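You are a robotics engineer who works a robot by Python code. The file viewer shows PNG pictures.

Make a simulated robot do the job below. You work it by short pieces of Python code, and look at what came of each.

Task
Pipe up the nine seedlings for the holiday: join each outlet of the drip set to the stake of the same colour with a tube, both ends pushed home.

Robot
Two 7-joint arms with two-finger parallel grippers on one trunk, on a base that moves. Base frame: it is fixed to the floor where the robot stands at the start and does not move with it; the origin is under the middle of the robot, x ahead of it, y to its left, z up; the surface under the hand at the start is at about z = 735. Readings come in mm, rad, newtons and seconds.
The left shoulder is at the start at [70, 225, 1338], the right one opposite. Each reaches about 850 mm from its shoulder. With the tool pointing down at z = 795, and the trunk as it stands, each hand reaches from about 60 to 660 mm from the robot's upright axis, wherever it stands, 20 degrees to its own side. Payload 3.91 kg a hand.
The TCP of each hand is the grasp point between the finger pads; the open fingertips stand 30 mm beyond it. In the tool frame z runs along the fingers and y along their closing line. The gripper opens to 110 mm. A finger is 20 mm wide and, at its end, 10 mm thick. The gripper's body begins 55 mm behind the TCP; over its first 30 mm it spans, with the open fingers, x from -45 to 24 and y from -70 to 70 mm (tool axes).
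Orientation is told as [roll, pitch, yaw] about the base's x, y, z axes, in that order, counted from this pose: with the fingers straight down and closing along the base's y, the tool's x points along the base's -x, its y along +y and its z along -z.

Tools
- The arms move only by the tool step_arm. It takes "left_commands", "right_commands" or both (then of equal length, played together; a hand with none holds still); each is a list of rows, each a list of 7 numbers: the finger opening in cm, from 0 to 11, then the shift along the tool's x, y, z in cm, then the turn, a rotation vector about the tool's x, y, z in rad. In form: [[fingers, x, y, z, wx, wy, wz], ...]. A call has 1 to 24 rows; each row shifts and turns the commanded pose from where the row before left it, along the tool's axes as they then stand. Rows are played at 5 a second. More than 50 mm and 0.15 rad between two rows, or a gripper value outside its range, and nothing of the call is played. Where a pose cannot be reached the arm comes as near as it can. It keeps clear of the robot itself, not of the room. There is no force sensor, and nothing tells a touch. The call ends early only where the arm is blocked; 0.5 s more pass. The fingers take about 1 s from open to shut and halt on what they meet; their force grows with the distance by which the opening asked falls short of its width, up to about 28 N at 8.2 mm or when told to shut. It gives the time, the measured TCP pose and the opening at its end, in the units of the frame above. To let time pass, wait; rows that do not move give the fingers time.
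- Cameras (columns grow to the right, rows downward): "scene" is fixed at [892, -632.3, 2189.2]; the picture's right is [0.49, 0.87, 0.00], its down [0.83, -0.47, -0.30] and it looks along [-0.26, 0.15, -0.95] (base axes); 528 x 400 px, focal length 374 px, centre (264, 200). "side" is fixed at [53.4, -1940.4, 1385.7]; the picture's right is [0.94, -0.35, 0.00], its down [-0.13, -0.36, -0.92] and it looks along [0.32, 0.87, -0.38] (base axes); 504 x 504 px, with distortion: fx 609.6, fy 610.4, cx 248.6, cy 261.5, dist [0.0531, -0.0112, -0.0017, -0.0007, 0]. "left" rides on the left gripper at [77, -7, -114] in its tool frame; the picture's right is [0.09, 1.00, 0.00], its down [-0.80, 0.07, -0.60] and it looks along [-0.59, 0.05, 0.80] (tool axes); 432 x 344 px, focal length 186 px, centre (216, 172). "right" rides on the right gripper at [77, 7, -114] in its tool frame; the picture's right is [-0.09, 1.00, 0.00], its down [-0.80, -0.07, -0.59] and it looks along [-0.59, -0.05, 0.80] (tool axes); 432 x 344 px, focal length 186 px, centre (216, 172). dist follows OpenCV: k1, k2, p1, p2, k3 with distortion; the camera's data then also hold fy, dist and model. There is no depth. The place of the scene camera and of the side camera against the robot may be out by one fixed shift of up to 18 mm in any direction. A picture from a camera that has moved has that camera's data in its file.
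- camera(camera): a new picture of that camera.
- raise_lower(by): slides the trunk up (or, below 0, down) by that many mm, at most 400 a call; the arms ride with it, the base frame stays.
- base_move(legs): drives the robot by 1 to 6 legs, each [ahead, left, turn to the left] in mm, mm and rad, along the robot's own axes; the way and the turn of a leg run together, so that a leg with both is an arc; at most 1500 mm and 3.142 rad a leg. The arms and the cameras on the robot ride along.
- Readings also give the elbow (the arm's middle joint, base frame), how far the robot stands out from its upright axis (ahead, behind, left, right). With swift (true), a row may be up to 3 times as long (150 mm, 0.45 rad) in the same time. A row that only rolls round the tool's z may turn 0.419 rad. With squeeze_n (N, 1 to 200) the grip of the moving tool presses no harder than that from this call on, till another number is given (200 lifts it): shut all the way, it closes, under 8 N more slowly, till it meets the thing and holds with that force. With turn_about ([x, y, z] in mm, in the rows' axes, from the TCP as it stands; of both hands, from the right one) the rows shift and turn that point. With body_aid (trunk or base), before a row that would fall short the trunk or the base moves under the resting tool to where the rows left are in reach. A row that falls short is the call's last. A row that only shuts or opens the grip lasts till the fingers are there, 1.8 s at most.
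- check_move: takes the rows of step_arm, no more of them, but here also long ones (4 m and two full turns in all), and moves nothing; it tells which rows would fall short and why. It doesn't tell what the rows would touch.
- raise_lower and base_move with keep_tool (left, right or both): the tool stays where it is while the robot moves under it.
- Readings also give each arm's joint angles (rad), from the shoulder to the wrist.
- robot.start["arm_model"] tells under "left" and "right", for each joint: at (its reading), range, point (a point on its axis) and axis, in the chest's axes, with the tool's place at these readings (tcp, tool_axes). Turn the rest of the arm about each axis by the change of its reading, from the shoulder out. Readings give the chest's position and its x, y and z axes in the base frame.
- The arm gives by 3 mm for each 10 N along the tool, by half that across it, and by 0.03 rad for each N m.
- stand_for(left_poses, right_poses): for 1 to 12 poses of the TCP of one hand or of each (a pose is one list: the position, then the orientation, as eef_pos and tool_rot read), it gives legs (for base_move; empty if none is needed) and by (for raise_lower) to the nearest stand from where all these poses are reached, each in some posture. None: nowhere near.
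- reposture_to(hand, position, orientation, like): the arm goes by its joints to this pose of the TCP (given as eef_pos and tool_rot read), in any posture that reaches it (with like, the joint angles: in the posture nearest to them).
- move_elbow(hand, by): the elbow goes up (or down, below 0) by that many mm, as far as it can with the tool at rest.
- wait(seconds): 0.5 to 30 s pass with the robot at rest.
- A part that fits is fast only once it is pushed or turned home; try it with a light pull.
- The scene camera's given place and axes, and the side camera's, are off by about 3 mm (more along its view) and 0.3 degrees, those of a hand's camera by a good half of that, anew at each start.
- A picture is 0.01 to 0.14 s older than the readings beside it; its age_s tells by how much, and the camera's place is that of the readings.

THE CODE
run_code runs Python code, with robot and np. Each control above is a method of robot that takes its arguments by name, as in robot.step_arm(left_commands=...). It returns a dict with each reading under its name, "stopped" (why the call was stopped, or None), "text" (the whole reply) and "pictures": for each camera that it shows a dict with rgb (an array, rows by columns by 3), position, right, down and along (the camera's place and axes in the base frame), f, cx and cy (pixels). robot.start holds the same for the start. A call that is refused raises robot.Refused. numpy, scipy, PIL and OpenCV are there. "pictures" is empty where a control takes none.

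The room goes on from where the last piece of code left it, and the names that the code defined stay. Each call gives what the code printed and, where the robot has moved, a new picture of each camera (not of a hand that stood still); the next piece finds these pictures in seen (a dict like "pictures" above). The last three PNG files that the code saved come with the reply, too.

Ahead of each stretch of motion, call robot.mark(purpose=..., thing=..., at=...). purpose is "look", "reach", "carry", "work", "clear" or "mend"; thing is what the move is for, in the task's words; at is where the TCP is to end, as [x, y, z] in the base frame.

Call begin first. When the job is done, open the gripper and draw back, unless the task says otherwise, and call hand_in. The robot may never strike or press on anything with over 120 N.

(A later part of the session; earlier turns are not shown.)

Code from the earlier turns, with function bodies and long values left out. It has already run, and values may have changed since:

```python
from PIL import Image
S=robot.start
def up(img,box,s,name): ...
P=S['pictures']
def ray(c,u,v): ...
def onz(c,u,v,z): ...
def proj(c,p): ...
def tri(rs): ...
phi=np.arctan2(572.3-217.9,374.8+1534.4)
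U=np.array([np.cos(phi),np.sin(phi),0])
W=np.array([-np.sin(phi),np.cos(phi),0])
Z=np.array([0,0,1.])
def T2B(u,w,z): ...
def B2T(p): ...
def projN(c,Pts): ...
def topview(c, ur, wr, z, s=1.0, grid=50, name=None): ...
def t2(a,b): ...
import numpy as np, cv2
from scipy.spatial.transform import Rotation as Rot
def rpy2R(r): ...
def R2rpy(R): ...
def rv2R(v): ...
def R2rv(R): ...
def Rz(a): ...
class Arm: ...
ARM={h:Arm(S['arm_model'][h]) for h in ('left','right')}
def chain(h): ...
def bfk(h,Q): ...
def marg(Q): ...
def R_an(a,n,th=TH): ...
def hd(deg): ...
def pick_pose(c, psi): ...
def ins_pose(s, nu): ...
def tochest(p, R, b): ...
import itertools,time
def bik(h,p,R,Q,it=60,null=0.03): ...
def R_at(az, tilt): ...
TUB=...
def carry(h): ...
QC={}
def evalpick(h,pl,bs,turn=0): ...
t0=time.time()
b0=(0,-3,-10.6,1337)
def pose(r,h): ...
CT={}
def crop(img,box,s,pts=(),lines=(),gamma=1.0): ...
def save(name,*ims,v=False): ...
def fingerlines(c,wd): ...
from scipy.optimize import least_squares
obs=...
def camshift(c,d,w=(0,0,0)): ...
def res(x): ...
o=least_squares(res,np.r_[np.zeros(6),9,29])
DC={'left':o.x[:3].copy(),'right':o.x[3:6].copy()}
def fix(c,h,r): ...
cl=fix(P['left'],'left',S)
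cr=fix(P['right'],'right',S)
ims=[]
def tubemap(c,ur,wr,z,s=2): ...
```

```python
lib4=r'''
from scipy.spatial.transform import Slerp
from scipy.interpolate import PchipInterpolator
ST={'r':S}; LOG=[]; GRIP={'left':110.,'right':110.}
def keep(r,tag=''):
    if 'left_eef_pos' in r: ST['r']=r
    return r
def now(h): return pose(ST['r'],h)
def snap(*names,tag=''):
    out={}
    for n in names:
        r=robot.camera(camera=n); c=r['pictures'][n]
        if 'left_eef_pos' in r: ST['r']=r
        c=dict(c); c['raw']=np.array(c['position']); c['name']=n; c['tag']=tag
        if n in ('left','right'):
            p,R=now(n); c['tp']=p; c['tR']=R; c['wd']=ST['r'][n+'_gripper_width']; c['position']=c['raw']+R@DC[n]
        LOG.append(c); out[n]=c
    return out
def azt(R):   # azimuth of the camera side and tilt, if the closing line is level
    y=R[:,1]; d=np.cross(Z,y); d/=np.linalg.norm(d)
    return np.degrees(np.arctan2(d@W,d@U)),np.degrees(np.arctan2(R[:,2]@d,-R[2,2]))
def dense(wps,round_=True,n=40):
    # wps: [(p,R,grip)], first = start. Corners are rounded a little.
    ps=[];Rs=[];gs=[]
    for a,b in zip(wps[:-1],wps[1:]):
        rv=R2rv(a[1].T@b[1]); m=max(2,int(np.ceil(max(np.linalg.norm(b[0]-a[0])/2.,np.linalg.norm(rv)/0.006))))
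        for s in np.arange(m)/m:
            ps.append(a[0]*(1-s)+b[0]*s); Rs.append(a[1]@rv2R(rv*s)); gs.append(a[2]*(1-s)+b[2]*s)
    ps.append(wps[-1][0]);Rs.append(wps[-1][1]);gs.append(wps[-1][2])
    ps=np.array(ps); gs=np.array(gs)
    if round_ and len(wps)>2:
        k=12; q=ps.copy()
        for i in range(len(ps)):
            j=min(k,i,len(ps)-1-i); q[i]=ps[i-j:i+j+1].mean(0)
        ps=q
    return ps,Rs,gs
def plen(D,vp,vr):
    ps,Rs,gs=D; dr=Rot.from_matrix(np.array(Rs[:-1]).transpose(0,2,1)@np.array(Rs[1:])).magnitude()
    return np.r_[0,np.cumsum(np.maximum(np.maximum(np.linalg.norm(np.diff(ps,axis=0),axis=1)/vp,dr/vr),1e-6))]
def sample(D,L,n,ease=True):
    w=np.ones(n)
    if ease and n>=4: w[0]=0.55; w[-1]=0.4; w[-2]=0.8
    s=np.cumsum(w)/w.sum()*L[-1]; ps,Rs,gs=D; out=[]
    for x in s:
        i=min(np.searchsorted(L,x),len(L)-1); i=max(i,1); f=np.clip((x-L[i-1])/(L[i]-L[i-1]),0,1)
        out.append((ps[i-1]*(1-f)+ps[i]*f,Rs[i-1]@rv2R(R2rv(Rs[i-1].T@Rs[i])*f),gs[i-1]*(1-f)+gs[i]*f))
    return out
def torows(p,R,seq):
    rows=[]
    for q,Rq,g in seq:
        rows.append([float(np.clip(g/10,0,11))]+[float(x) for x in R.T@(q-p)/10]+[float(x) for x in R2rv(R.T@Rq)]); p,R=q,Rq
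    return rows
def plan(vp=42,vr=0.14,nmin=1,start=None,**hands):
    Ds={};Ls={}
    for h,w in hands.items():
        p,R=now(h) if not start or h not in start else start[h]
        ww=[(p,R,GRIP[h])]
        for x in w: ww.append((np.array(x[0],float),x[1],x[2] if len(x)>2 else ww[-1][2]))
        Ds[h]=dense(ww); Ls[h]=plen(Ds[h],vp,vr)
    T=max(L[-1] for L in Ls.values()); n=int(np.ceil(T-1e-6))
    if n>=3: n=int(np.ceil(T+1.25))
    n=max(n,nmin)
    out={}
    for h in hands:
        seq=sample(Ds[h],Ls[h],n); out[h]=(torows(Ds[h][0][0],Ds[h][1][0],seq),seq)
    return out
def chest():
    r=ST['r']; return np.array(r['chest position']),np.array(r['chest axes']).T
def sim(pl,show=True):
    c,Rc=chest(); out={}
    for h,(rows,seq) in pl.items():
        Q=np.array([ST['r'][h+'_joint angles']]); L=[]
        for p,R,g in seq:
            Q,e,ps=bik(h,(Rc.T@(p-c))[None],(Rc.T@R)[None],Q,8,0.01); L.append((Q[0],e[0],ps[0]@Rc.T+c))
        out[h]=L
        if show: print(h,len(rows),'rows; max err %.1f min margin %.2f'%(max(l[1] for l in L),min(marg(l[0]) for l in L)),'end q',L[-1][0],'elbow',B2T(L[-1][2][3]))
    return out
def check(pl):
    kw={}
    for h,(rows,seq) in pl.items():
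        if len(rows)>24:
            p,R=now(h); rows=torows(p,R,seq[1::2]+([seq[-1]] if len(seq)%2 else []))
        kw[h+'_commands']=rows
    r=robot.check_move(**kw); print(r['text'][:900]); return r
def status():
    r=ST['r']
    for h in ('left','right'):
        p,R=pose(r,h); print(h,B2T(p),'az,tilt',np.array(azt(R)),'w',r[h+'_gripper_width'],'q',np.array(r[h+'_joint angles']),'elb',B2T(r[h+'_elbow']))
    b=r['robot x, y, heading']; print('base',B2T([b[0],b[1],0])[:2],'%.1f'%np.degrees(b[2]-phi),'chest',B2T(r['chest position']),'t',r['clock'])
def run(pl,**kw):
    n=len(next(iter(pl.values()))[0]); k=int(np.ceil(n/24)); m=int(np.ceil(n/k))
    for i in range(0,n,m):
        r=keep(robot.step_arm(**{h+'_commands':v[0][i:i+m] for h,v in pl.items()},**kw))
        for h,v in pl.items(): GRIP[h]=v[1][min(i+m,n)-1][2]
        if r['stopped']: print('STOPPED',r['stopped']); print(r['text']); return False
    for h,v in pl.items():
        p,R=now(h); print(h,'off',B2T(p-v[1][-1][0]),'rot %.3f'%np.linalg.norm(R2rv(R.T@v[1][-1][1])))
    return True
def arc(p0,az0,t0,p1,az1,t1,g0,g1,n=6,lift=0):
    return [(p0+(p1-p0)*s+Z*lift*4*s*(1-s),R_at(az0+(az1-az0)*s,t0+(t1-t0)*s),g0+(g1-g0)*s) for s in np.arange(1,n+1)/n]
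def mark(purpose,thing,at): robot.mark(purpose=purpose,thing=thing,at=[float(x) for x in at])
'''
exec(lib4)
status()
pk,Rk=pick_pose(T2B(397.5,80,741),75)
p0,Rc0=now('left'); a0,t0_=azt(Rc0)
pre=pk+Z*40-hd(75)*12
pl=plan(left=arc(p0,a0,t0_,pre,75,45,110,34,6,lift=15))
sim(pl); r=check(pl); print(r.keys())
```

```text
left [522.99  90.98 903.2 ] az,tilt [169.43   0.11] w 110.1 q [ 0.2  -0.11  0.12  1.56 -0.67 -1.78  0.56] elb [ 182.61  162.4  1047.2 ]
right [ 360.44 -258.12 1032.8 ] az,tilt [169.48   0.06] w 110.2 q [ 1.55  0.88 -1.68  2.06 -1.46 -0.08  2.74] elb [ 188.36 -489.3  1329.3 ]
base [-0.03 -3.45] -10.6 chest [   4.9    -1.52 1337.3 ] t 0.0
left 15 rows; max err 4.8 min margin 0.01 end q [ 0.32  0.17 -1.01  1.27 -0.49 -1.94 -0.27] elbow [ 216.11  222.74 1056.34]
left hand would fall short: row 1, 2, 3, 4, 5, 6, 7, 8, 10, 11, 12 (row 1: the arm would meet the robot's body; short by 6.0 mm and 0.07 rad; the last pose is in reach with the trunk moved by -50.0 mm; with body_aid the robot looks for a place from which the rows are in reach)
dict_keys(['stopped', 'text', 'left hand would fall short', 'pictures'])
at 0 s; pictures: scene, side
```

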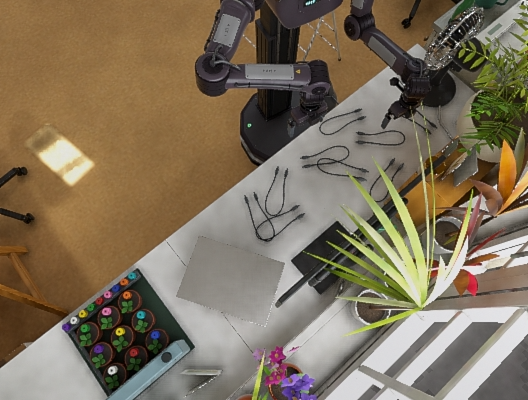

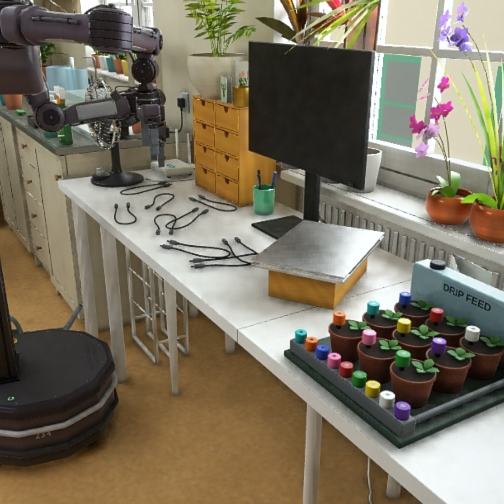

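```python
ims=[]
for z in (737.3,741.5):
    a=topview(cl,(400,620),(-280,-60),z,3.2,0); b=topview(cr,(400,620),(-280,-60),z,3.2,0)
    ga=cv2.cvtColor(a,cv2.COLOR_RGB2GRAY); gb=cv2.cvtColor(b,cv2.COLOR_RGB2GRAY)
    ims.append(np.dstack([ga,gb,gb]))
save('a.png',*ims)
save('b.png',crop(P['left']['rgb'],(10,50,100,120),9,gamma=0.5),crop(P['right']['rgb'],(225,90,305,140),9,gamma=0.5))
save('c.png',crop(P['side']['rgb'],(145,200,265,275),12,gamma=0.7))
```

```text
at 0 s; pictures: a.png, b.png, c.png
```

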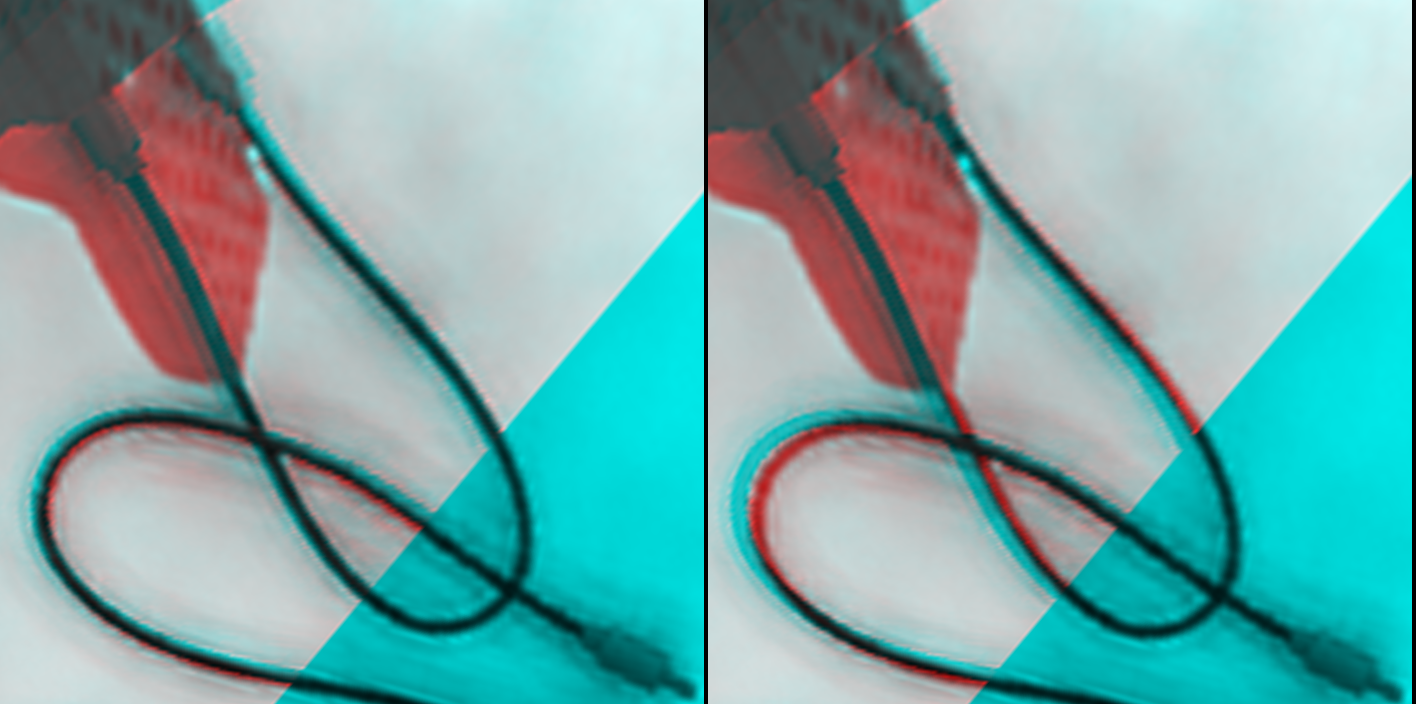

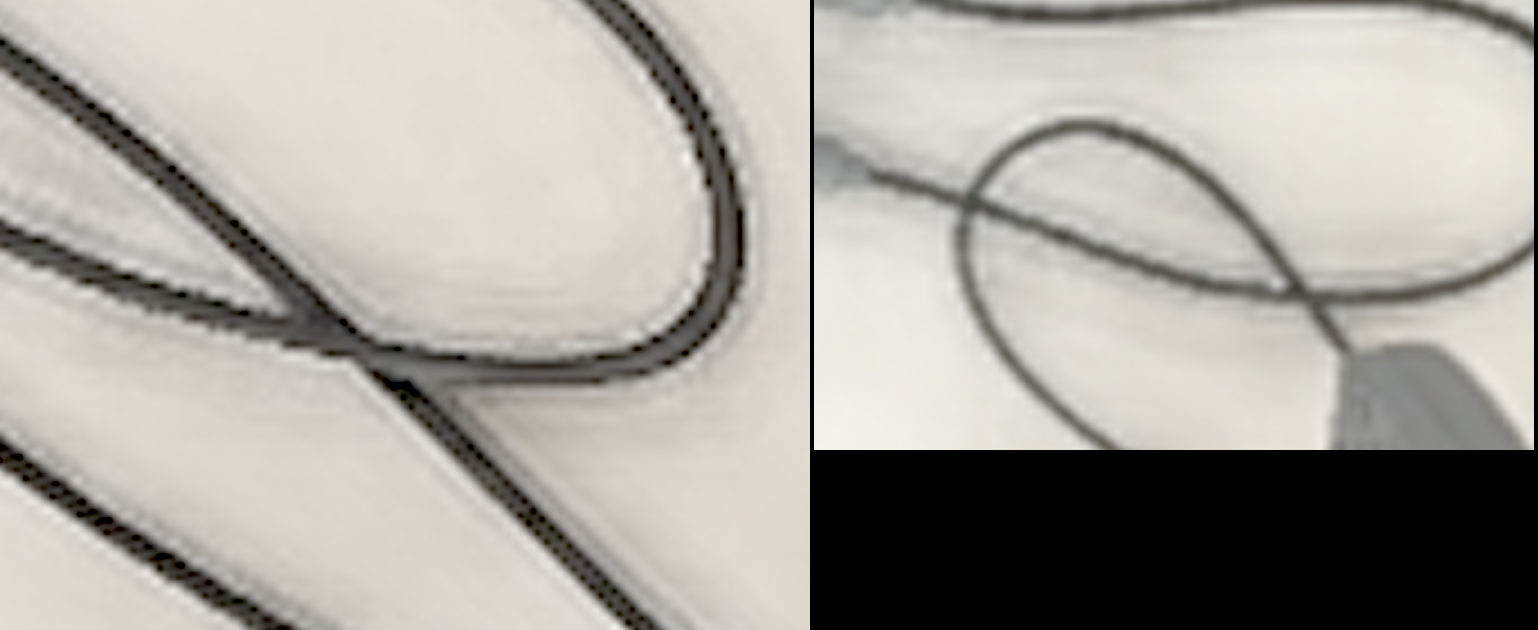

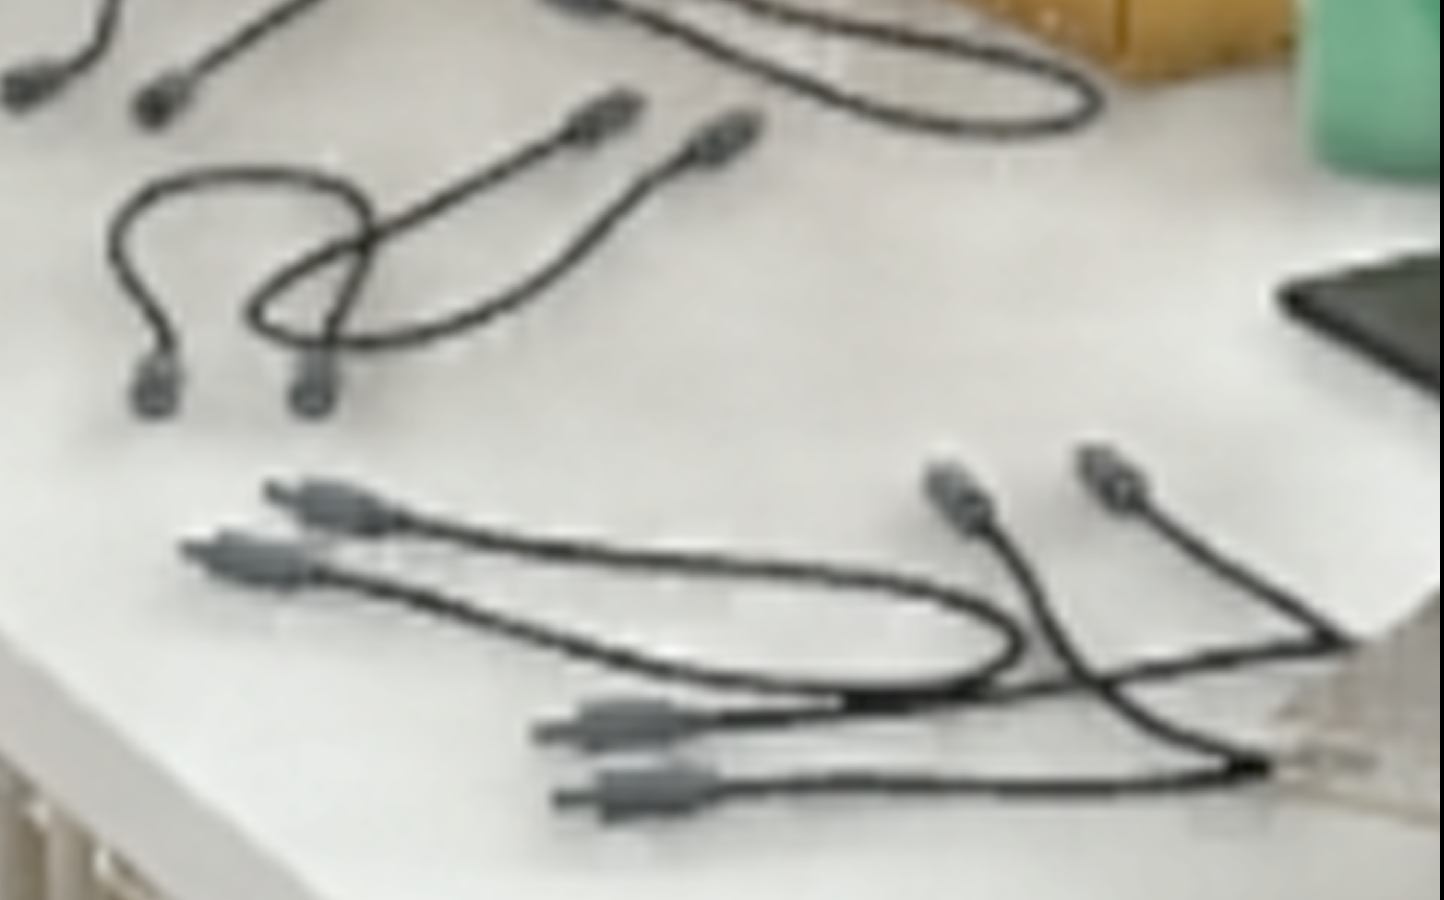

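```python
def way(p0,az0,t0,p1,az1,t1,g0,g1,fp=lambda s:s,fa=lambda s:s,ft=lambda s:s,n=10,lift=0):
    out=[]
    for s in np.arange(1,n+1)/n:
        out.append((p0+(p1-p0)*fp(s)+Z*lift*4*s*(1-s),R_at(az0+(az1-az0)*fa(s),t0+(t1-t0)*ft(s)),g0+(g1-g0)*s))
    return out
for ip in (0,1):
  c_=[(397.5,80),(357.5,92)][ip]
  pk,Rk=pick_pose(T2B(*c_,741),75); pre=pk+Z*35-hd(75)*10
  for k in (1.5,2.5):
    pl=plan(left=way(p0,a0,t0_,pre,75,45,110,34,fp=lambda s:1-(1-s)**1.5,fa=lambda s:1-(1-s)**1.3,ft=lambda s:s**k)+[(pk,Rk)])
    sim(pl); r=check(pl)
```

```text
left 16 rows; max err 0.0 min margin 0.10 end q [ 0.36  0.17 -1.09  1.13 -0.42 -1.81 -0.27] elbow [ 225.78  218.87 1060.01]
left hand would fall short: row 2, 3, 4, 5, 6, 7, 8, 9, 10, 11, 12, 13, 14 (row 2: the arm would meet the robot's body; short by 16.0 mm and 0.14 rad; another posture of the arm reaches the last pose; with body_aid the robot looks for a place from which the rows are in reach)
left 16 rows; max err 0.0 min margin 0.11 end q [ 0.36  0.17 -1.1   1.13 -0.41 -1.8  -0.29] elbow [ 225.82  219.4  1060.04]
left hand would fall short: row 2, 3, 4, 5, 6, 7, 8, 9, 10, 11, 12, 13, 14 (row 2: the arm would meet the robot's body; short by 17.0 mm and 0.14 rad; another posture of the arm reaches the last pose; with body_aid the robot looks for a place from which the rows are in reach)
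left 16 rows; max err 0.0 min margin 0.06 end q [ 0.27  0.22 -1.1   1.26 -0.46 -1.85 -0.2 ] elbow [ 203.95  240.95 1053.57]
left hand would fall short: row 2, 3, 4, 5, 6, 7, 8, 9, 10, 11, 12, 13, 14 (row 2: the arm would meet the robot's body; short by 19.0 mm and 0.14 rad; another posture of the arm reaches the last pose; with body_aid the robot looks for a place from which the rows are in reach)
left 16 rows; max err 0.0 min margin 0.07 end q [ 0.27  0.23 -1.11  1.26 -0.44 -1.85 -0.21] elbow [ 204.24  241.51 1053.73]
left hand would fall short: row 2, 3, 4, 5, 6, 7, 8, 9, 10, 11, 12, 13, 14 (row 2: the arm would meet the robot's body; short by 18.0 mm and 0.122 rad; another posture of the arm reaches the last pose; with body_aid the robot looks for a place from which the rows are in reach)
at 0 s; pictures: scene, side
```

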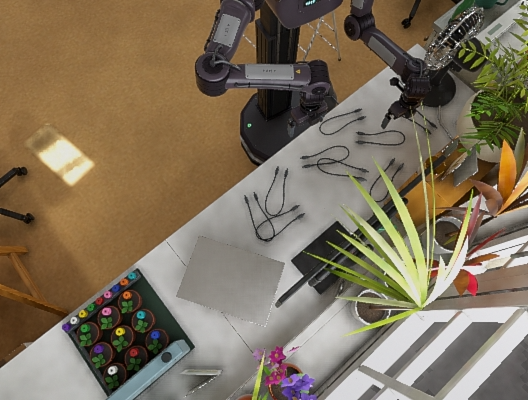

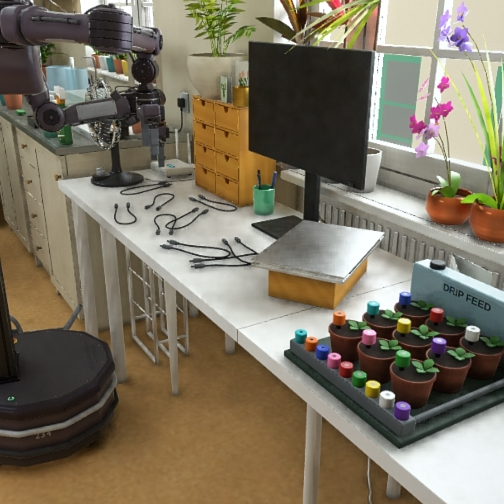

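```python
def ck(h,rows):
    r=robot.check_move(**{h+'_commands':rows}); return r['text'].split('\n')[0][:230]
for nm,row in dict(back=[4,0,0,0,0,0],fwd=[-4,0,0,0,0,0],left=[0,4,0,0,0,0],right=[0,-4,0,0,0,0],down=[0,0,4,0,0,0],up=[0,0,-4,0,0,0],rxp=[0,0,0,.14,0,0],rxm=[0,0,0,-.14,0,0],ryp=[0,0,0,0,.14,0],rym=[0,0,0,0,-.14,0],rzp=[0,0,0,0,0,.14],rzm=[0,0,0,0,0,-.14]).items():
    print(nm,ck('left',[[11]+row]*3))
```

```text
back left hand would fall short: row 1, 2, 3 (row 1: the arm would meet the robot's body; short by 18.0 mm and 0.0 rad; another posture of the arm reaches the last pose; with body_aid the robot looks for a place from which the rows are
fwd every row is in reach
left left hand would fall short: row 1, 2, 3 (row 1: the arm would meet the robot's body; short by 18.0 mm and 0.0 rad; another posture of the arm reaches the last pose; with body_aid the robot looks for a place from which the rows are
right every row is in reach
down every row is in reach
up left hand would fall short: row 1, 2, 3 (row 1: the arm would meet the robot's body; short by 41.0 mm and 0.0 rad; another posture of the arm reaches the last pose; with body_aid the robot looks for a place from which the rows are
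rxp left hand would fall short: row 1, 2, 3 (row 1: the arm would meet the robot's body; short by 0.0 mm and 0.14 rad; another posture of the arm reaches the last pose; with body_aid the robot looks for a place from which the rows are
rxm every row is in reach
ryp left hand would fall short: row 1, 2, 3 (row 1: the arm would meet the robot's body; short by 0.0 mm and 0.14 rad; another posture of the arm reaches the last pose; with body_aid the robot looks for a place from which the rows are
rym every row is in reach
rzp left hand would fall short: row 1, 2, 3 (row 1: the arm would meet the robot's body; short by 0.0 mm and 0.14 rad; another posture of the arm reaches the last pose; with body_aid the robot looks for a place from which the rows are
rzm every row is in reach
at 0 s; pictures: scene, side
```

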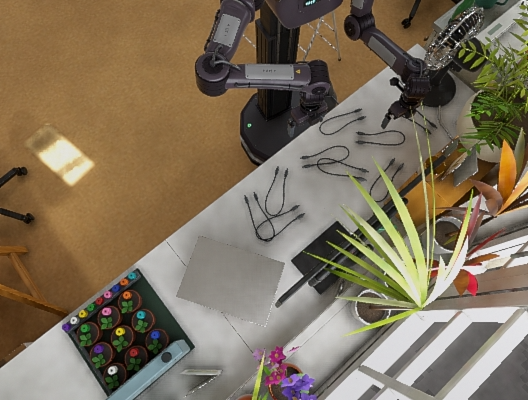

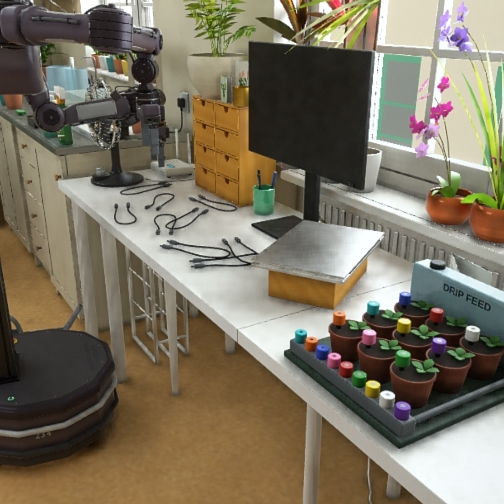

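```python
save('a.png',crop(P['scene']['rgb'],(270,0,528,140),6,gamma=0.7))
save('b.png',crop(P['side']['rgb'],(0,0,260,260),5,gamma=0.7))
save('c.png',crop(P['scene']['rgb'],(0,120,130,380),4,gamma=0.7))
print('fan head',t2((455,37),(103,115)))
print('fan base',t2((437,88),(117,178)))
print('chest top front',t2((385,202),(239,108)))
for uv in [(338,60),(303,60),(321,33),(407,22),(24,172),(30,219)]: print(uv,B2T(onz(P['scene'],*uv,0)))
def segd(p,a,b):
    d=b-a; t=np.clip(((p-a)*d).sum(-1)/(d*d).sum(-1),0,1); return np.linalg.norm(p-a-t[...,None]*d,axis=-1)
def camgap(h,Q):
    p,R,ps,axs=bfk(h,Q); c=p+R@np.array([77,-7 if h=='left' else 7,-124.]); return segd(c,ps[:,3],ps[:,4])
for h in ARM: print(camgap(h,np.array([S[h+'_joint angles']])))
```

```text
fan head (array([ 446.13,  440.71, 1003.32]), array([2.41, 2.41]))
fan base (array([496.27, 452.14, 739.36]), array([11.99, 11.99]))
chest top front (array([ 704.34, -252.41, 1087.68]), array([43.19, 43.19]))
(338, 60) [-218.35  710.52    0.  ]
(303, 60) [-374.86  524.2     0.  ]
(321, 33) [-463.06  775.44    0.  ]
(407, 22) [-135.33 1316.23    0.  ]
(24, 172) [ -878.18 -1375.4      0.  ]
(30, 219) [ -583.79 -1498.6      0.  ]
[65.21]
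[162.89]
at 0 s; pictures: a.png, b.png, c.png
```

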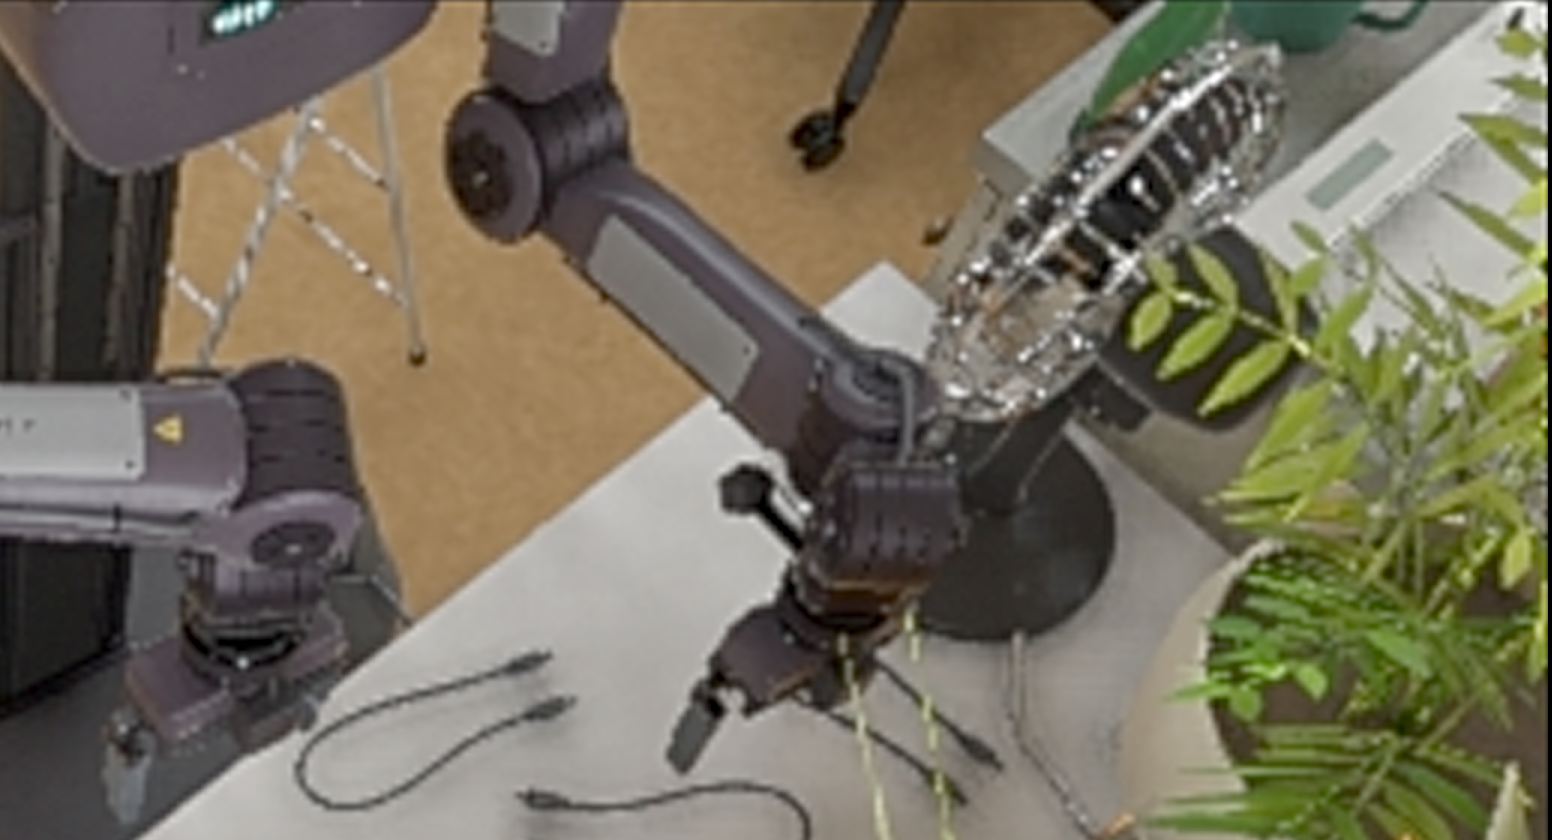

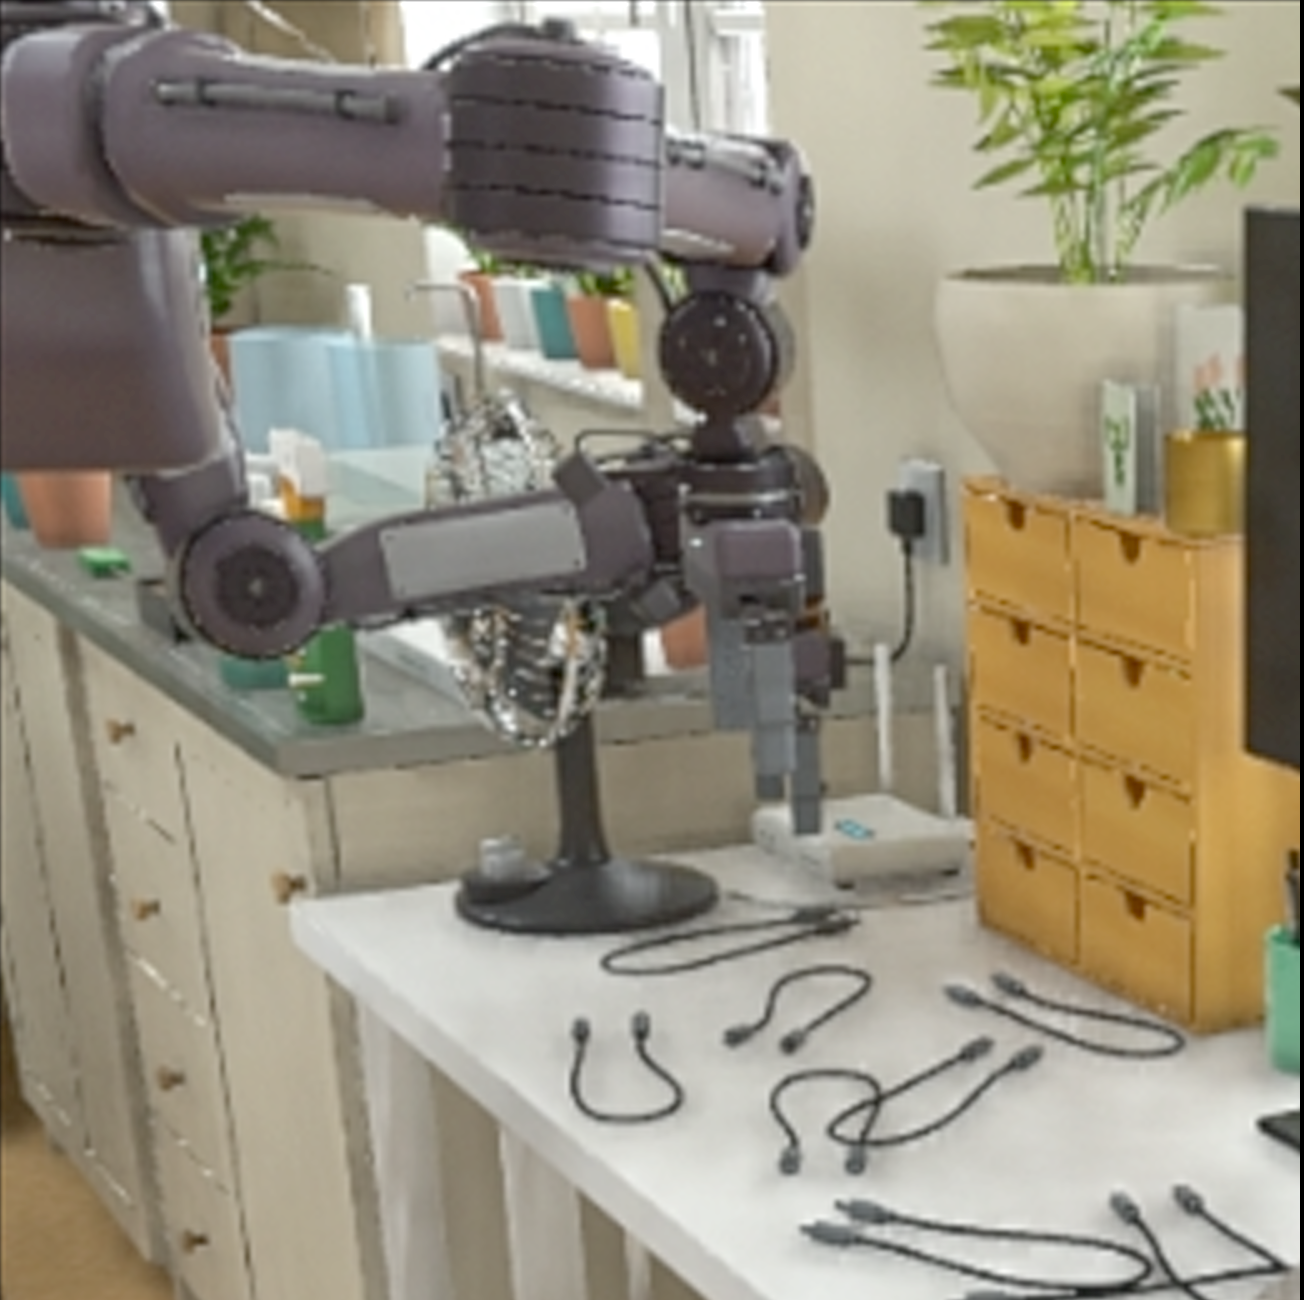

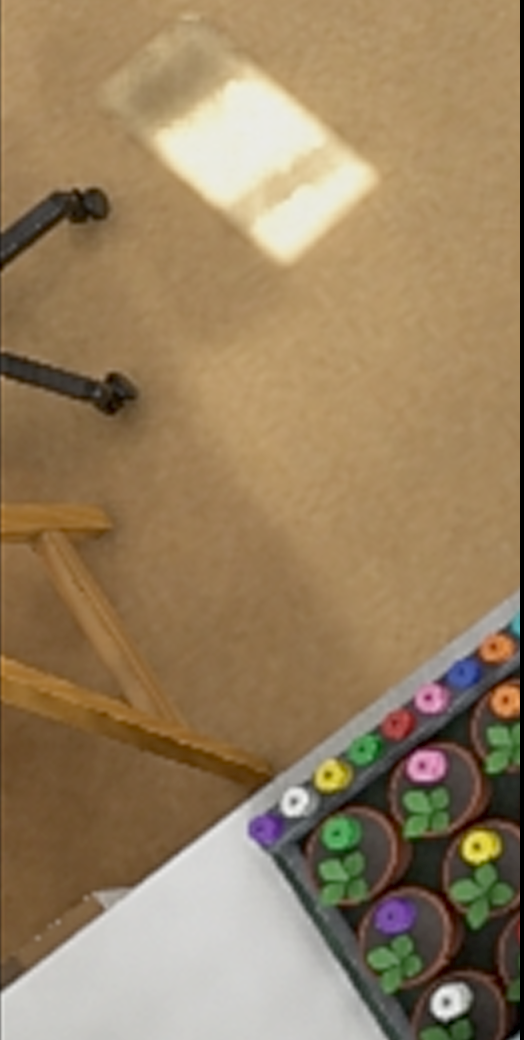

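```python
lib5=r'''
OBS={'table':((284,1100),(-2200,570),(0,735)),'chest':((728,900),(-125,225),(735,1070)),'pot':((680,900),(20,320),(1080,1500)),'monitor':((740,800),(-745,-90),(915,1290)),
 'fan':((395,560),(305,580),(865,1145)),'fanbase':((395,600),(350,555),(735,790)),'laptop':((380,790),(-975,-600),(735,845)),'tank':((622,690),(-1360,-1050),(735,895)),
 'rack':((-800,-170),(450,1000),(0,1300)),'leaves':((620,900),(-800,100),(1290,2000)),'router':((670,860),(250,470),(735,790))}
MT=np.c_[U,W,Z]
def spheres(h,Q):
    p,R,ps,axs=bfk(h,Q); out=[];rad=[]
    def seg(a,b,r,n):
        for s in np.linspace(0,1,n): out.append(a*(1-s)+b*s); rad.append(r)
    seg(ps[:,1],ps[:,3],60,5); seg(ps[:,3],ps[:,4],50,6); seg(ps[:,5],p-100*R[:,:,2],48,3)
    seg(p+R@np.array([-10,-42,-82.]),p+R@np.array([-10,42,-82.]),38,3)
    out.append(p+R@np.array([82,0,-122.])); rad.append(26)
    seg(p-40*R[:,:,2],p+5*R[:,:,2],15,2)
    return np.stack(out,1),np.array(rad,float)
def clear(h,Q,c,Rc):   # c (N,3), Rc (N,3,3) or single
    s,rad=spheres(h,Q); s=(np.einsum('...ij,...kj->...ki',Rc,s)+np.asarray(c)[...,None,:])@MT; res={}
    for k,b in OBS.items():
        b=np.array(b,float); d=np.linalg.norm(np.maximum(np.maximum(b[:,0]-s,s-b[:,1]),0),axis=-1)-rad
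        res[k]=(d[:,:-2] if k=='table' else d).min(1)
    return res
def armgap(Ql,Qr):
    a,ra=spheres('left',Ql); b,rb=spheres('right',Qr)
    return (np.linalg.norm(a[:,:,None]-b[:,None],axis=-1)-ra[:,None]-rb[None]).min((1,2))
def bframe(b):
    Rb=Rz(np.radians(b[2])+phi); return T2B(b[0],b[1],b[3])+Rb@np.array([5,0,0.]),Rb
def bnow():
    c,Rc=chest(); hdg=np.arctan2(Rc[1,0],Rc[0,0]); t=B2T(c-Rz(hdg)@np.array([5,0,0.]))
    return np.array([t[0],t[1],np.degrees(hdg-phi),t[2]])
def RB(x,y,z,b=None):  # a point given in the robot's own axes (z over the floor)
    b=bnow() if b is None else b
    return T2B(b[0],b[1],0)+Rz(np.radians(b[2])+phi)@np.array([x,y,z],float)
def asnow(p,R,b):  # the pose that, after driving to b, will be p,R
    n=bnow(); Rd=Rz(np.radians(n[2]-b[2])); return T2B(n[0],n[1],n[3])+Rd@(p-T2B(b[0],b[1],b[3])),Rd@R
def sim(pl,show=True,b=None):
    c,Rc=chest(); out={}; cb,Rb=(c,Rc) if b is None else bframe(b)
    for h,(rows,seq) in pl.items():
        Q=np.array([ST['r'][h+'_joint angles']]); L=[];E=[]
        for p,R,g in seq:
            Q,e,ps=bik(h,(Rc.T@(p-c))[None],(Rc.T@R)[None],Q,8,0.01); L.append(Q[0]); E.append(e[0])
        L=np.array(L); out[h]=L; cl_=clear(h,L,cb,Rb)
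        if show: print(h,len(rows),'rows; err %.1f margin %.2f camgap %.0f'%(max(E),marg(L).min(),camgap(h,L).min()),'q',L[-1],'near',{k:int(v.min()) for k,v in cl_.items() if v.min()<90})
    n=len(next(iter(out.values())))
    qs={h:out[h] if h in out else np.tile(ST['r'][h+'_joint angles'],(n,1)) for h in ('left','right')}
    if show: print('arm gap %.0f'%armgap(qs['left'],qs['right']).min())
    return out
def leg(b,frm=None):
    n=bnow() if frm is None else frm; d=Rz(-np.radians(n[2]))[:2,:2]@(np.array(b[:2])-n[:2]); a=np.radians(b[2]-n[2])
    if abs(a)>1e-4:
        V=np.array([[np.sin(a),-(1-np.cos(a))],[1-np.cos(a),np.sin(a)]])/a; d=np.linalg.solve(V,d)
    return [float(d[0]),float(d[1]),float(a)]
def legpath(l,frm=None,n=12):
    b=(bnow() if frm is None else np.array(frm,float)).copy(); out=[]
    for i in range(n*10):
        hh=np.radians(b[2])+l[2]/(n*20); b[:2]+=Rz(hh)[:2,:2]@np.array(l[:2])/(n*10); b[2]+=np.degrees(l[2])/(n*10)
        if i%10==9: out.append(b.copy())
    return np.array(out)
def simleg(l,qs=None):
    bp=legpath(l); fr=[bframe(b) for b in bp]; c=np.array([f[0] for f in fr]); Rc=np.array([f[1] for f in fr])
    for h in ('left','right'):
        q=np.tile(ST['r'][h+'_joint angles'] if qs is None else qs[h],(len(bp),1))
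        print(h,{k:int(v.min()) for k,v in clear(h,q,c,Rc).items() if v.min()<110})
    print('leg',np.array(l),'u range',bp[:,0].min().round(),bp[:,0].max().round(),'end',bp[-1])
def evalpick(h,pl,bs,dirn=0):
    pk,Rk=pick_pose(T2B(pl[0],pl[1],741),pl[2]); pc,azc=carry(h)
    pe=np.array([tochest(pk,Rk,b)[0] for b in bs]); az1=np.array([pl[2]-b[2] for b in bs],float)
    d=(az1-azc+180)%360-180
    if dirn: d=np.where(np.sign(d)==dirn,d,d+360*dirn)
    Q=np.tile(QC[h],(len(bs),1)); mm=np.full(len(bs),9.)
    for s in np.linspace(0,1,16)[1:]:
        p=pc*(1-s)+pe*s
        R=np.array([Rz(-phi)@R_at(azc+di*s,-45+90*s) for di in d])
        Q,e,ps=bik(h,p,R,Q,7,0.04); mm=np.minimum(mm,np.where((e<3)&(camgap(h,Q)>72),marg(Q),-1))
    fr=[bframe(b) for b in bs]; cl_=clear(h,Q,np.array([f[0] for f in fr]),np.array([f[1] for f in fr]))
    return Q,mm,np.min([v for k,v in cl_.items() if k!='table'],0)
'''
exec(lib5)
print(bnow())
bs=list(itertools.product([-60],[-200,-100,0,100,200],[-10,0,10,20,30],[1337]))
for ip in (0,1):
    Q,mm,cl_=evalpick('right',TUB['T1'][ip],bs,1)
    print(mm.reshape(5,5)); print(Q[:,6].reshape(5,5))
```

```text
[  -0.01   -0.61  -10.52 1337.3 ]
[[-1.   -1.    0.28  0.4   0.42]
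 [ 0.12  0.38  0.41  0.43  0.43]
 [ 0.41  0.42  0.43  0.43  0.44]
 [ 0.42  0.43  0.43  0.44  0.44]
 [ 0.43  0.43  0.44  0.44  0.44]]
[[-2.03 -2.03 -2.07 -1.98 -1.92]
 [-2.26 -2.2  -2.12 -2.07 -2.04]
 [-2.31 -2.26 -2.22 -2.19 -2.17]
 [-2.37 -2.34 -2.32 -2.29 -2.25]
 [-2.43 -2.42 -2.4  -2.35 -2.26]]
[[-1.    0.04  0.28  0.39  0.41]
 [ 0.22  0.37  0.4   0.42  0.43]
 [ 0.4   0.41  0.42  0.43  0.43]
 [ 0.42  0.43  0.43  0.43  0.44]
 [ 0.43  0.43  0.43  0.44  0.44]]
[[-2.11 -2.03 -1.92 -1.83 -1.77]
 [-2.15 -2.06 -1.99 -1.94 -1.92]
 [-2.25 -2.18 -2.14 -2.12 -2.1 ]
 [-2.34 -2.31 -2.29 -2.27 -2.24]
 [-2.42 -2.41 -2.38 -2.34 -2.26]]
at 0 s; pictures: none, as the robot has not moved
```

```python
pk,Rk=pick_pose(T2B(357.5,92,741),73); pre=pk+Z*35-hd(73)*10
pr0,Rr0=now('right'); ar0,tr0=azt(Rr0)
wr=way(pr0,ar0,tr0,pre,73+360,45,110,34,fp=lambda s:s**1.3,ft=lambda s:s**2,n=16)
LW=RB(330,290,960)
wl=way(p0,a0,t0_,LW,169.5,-45,110,45,ft=lambda s:1-(1-s)**2,fp=lambda s:s**1.2,n=8)
pl=plan(left=wl,right=wr); o=sim(pl); check(pl); print(B2T(LW)); print(o['right'][::3])
```

```text
left 35 rows; err 4.9 margin 0.01 camgap 65 q [-1.14  1.12  0.07  2.4   0.33 -0.64  0.91] near {'fan': 24}
right 35 rows; err 0.3 margin 0.01 camgap 125 q [ 1.22  0.03 -2.52  1.45  0.21 -0.18 -1.75] near {'table': 77}
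arm gap 89
every row is in reach
[377.37 224.29 960.  ]
[[ 1.58  0.86 -1.73  2.04 -1.44 -0.06  2.67]
 [ 1.68  0.79 -1.88  2.04 -1.33 -0.03  2.31]
 [ 1.76  0.66 -2.04  2.02 -1.22 -0.    1.99]
 [ 1.81  0.49 -2.16  1.99 -1.12  0.02  1.69]
 [ 1.77  0.34 -2.17  1.95 -1.12 -0.04  1.38]
 [ 1.71  0.2  -2.18  1.9  -1.14 -0.14  1.08]
 [ 1.63  0.09 -2.17  1.87 -1.15 -0.29  0.77]
 [ 1.53  0.03 -2.18  1.84 -1.12 -0.5   0.41]
 [ 1.45  0.03 -2.23  1.82 -0.92 -0.7  -0.07]
 [ 1.44  0.02 -2.39  1.8  -0.46 -0.75 -0.66]
 [ 1.39 -0.01 -2.56  1.69  0.03 -0.59 -1.23]
 [ 1.25  0.03 -2.54  1.49  0.21 -0.24 -1.68]]
at 0 s; pictures: scene, side
```

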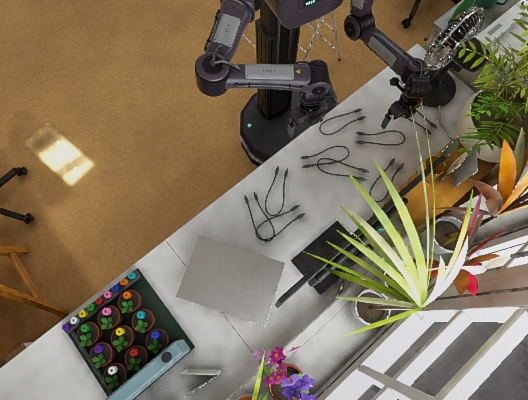

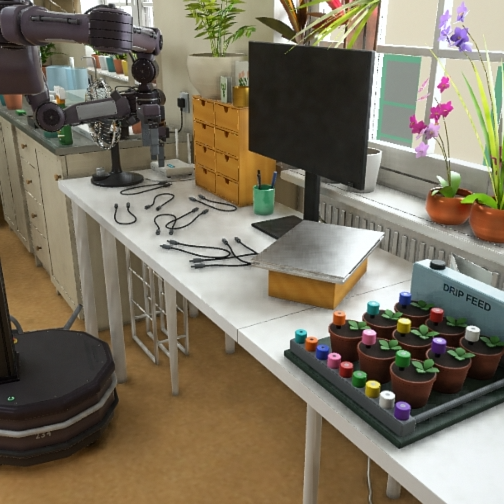

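```python
for tp,az,tl in (((340,170,930),140,-45),((350,170,920),150,-45),((350,180,930),130,-45),((360,180,900),150,-35)):
    LW=T2B(*tp)
    wl=way(p0,a0,t0_,LW,az,tl,110,45,ft=lambda s:1-(1-s)**2.5,fp=lambda s:s**1.2,fa=lambda s:s**2,n=8)
    pl=plan(left=wl,right=wr); o=sim(pl); check(pl); print(B2T(bfk('left',o['left'][-1:])[2][0,3]+chest()[0]))
```

```text
left 35 rows; err 0.0 margin 0.20 camgap 66 q [-0.46  1.55 -0.8   2.31  0.4  -0.34  0.88] near {'fan': 57}
right 35 rows; err 0.3 margin 0.01 camgap 125 q [ 1.22  0.03 -2.52  1.45  0.21 -0.18 -1.75] near {'table': 77}
arm gap 58
every row is in reach
[ 167.69  501.83 1312.26]
left 35 rows; err 0.0 margin 0.22 camgap 66 q [-0.33  1.43 -0.95  2.29  0.49 -0.48  0.88] near {'fan': 60}
right 35 rows; err 0.3 margin 0.01 camgap 125 q [ 1.22  0.03 -2.52  1.45  0.21 -0.18 -1.75] near {'table': 77}
arm gap 56
every row is in reach
[ 156.09  499.05 1278.48]
left 35 rows; err 0.0 margin 0.24 camgap 66 q [-0.62  1.66 -0.57  2.26  0.29 -0.17  0.93] near {'fan': 36}
right 35 rows; err 0.3 margin 0.01 camgap 125 q [ 1.22  0.03 -2.52  1.45  0.21 -0.18 -1.75] near {'table': 77}
arm gap 73
every row is in reach
[ 186.43  498.59 1339.49]
left 35 rows; err 0.0 margin 0.24 camgap 65 q [-0.74  1.23 -0.26  2.26 -0.04 -0.59  0.98] near {'fan': 46}
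right 35 rows; err 0.3 margin 0.01 camgap 125 q [ 1.22  0.03 -2.52  1.45  0.21 -0.18 -1.75] near {'table': 77}
arm gap 65
every row is in reach
[ 105.47  494.45 1246.55]
at 0 s; pictures: scene, side
```

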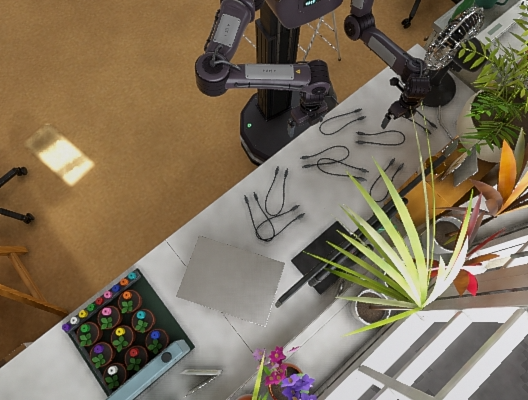

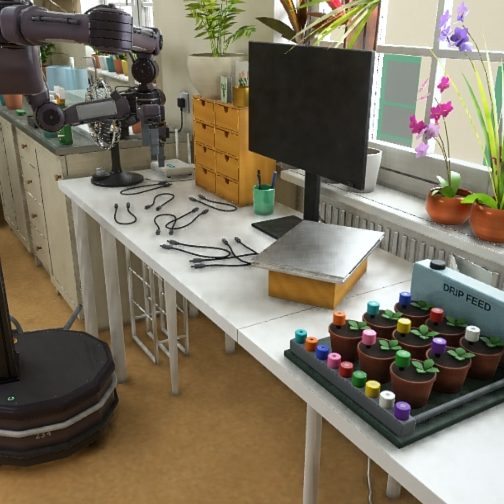

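```python
LW=T2B(340,180,930)
wl=way(p0,a0,t0_,LW,140,-45,110,45,ft=lambda s:1-(1-s)**2.5,fp=lambda s:s**1.2,fa=lambda s:s**2,n=8)
pl=plan(left=wl,right=wr,vr=0.147)
mark('reach','tube',pre)
run(pl); status()
im=snap('right','left','scene','side',tag='pre1')
topview(im['right'],(320,430),(30,140),741,8,10,'a.png')
save('b.png',crop(im['right']['rgb'],(140,60,300,200),6,gamma=0.8))
```

```text
left off [-1.63  0.17  0.  ] rot 0.005
right off [-1.22  0.79 -0.1 ] rot 0.002
left [338.37 180.17 930.  ] az,tilt [140.24 -45.09] w 45.2 q [-1.15  0.91  0.17  2.32 -0.16 -0.28  0.59] elb [  -3.36  470.11 1245.9 ]
right [347.58  64.34 799.2 ] az,tilt [72.92 44.98] w 33.8 q [ 1.1   0.16 -2.32  1.47  0.09 -0.17 -1.94] elb [ 276.68 -316.51 1191.  ]
base [-0.03 -3.45] -10.6 chest [   3.47    1.7  1338.3 ] t 9.2
at 9 s; pictures: scene, right, left, side, a.png, b.png
```

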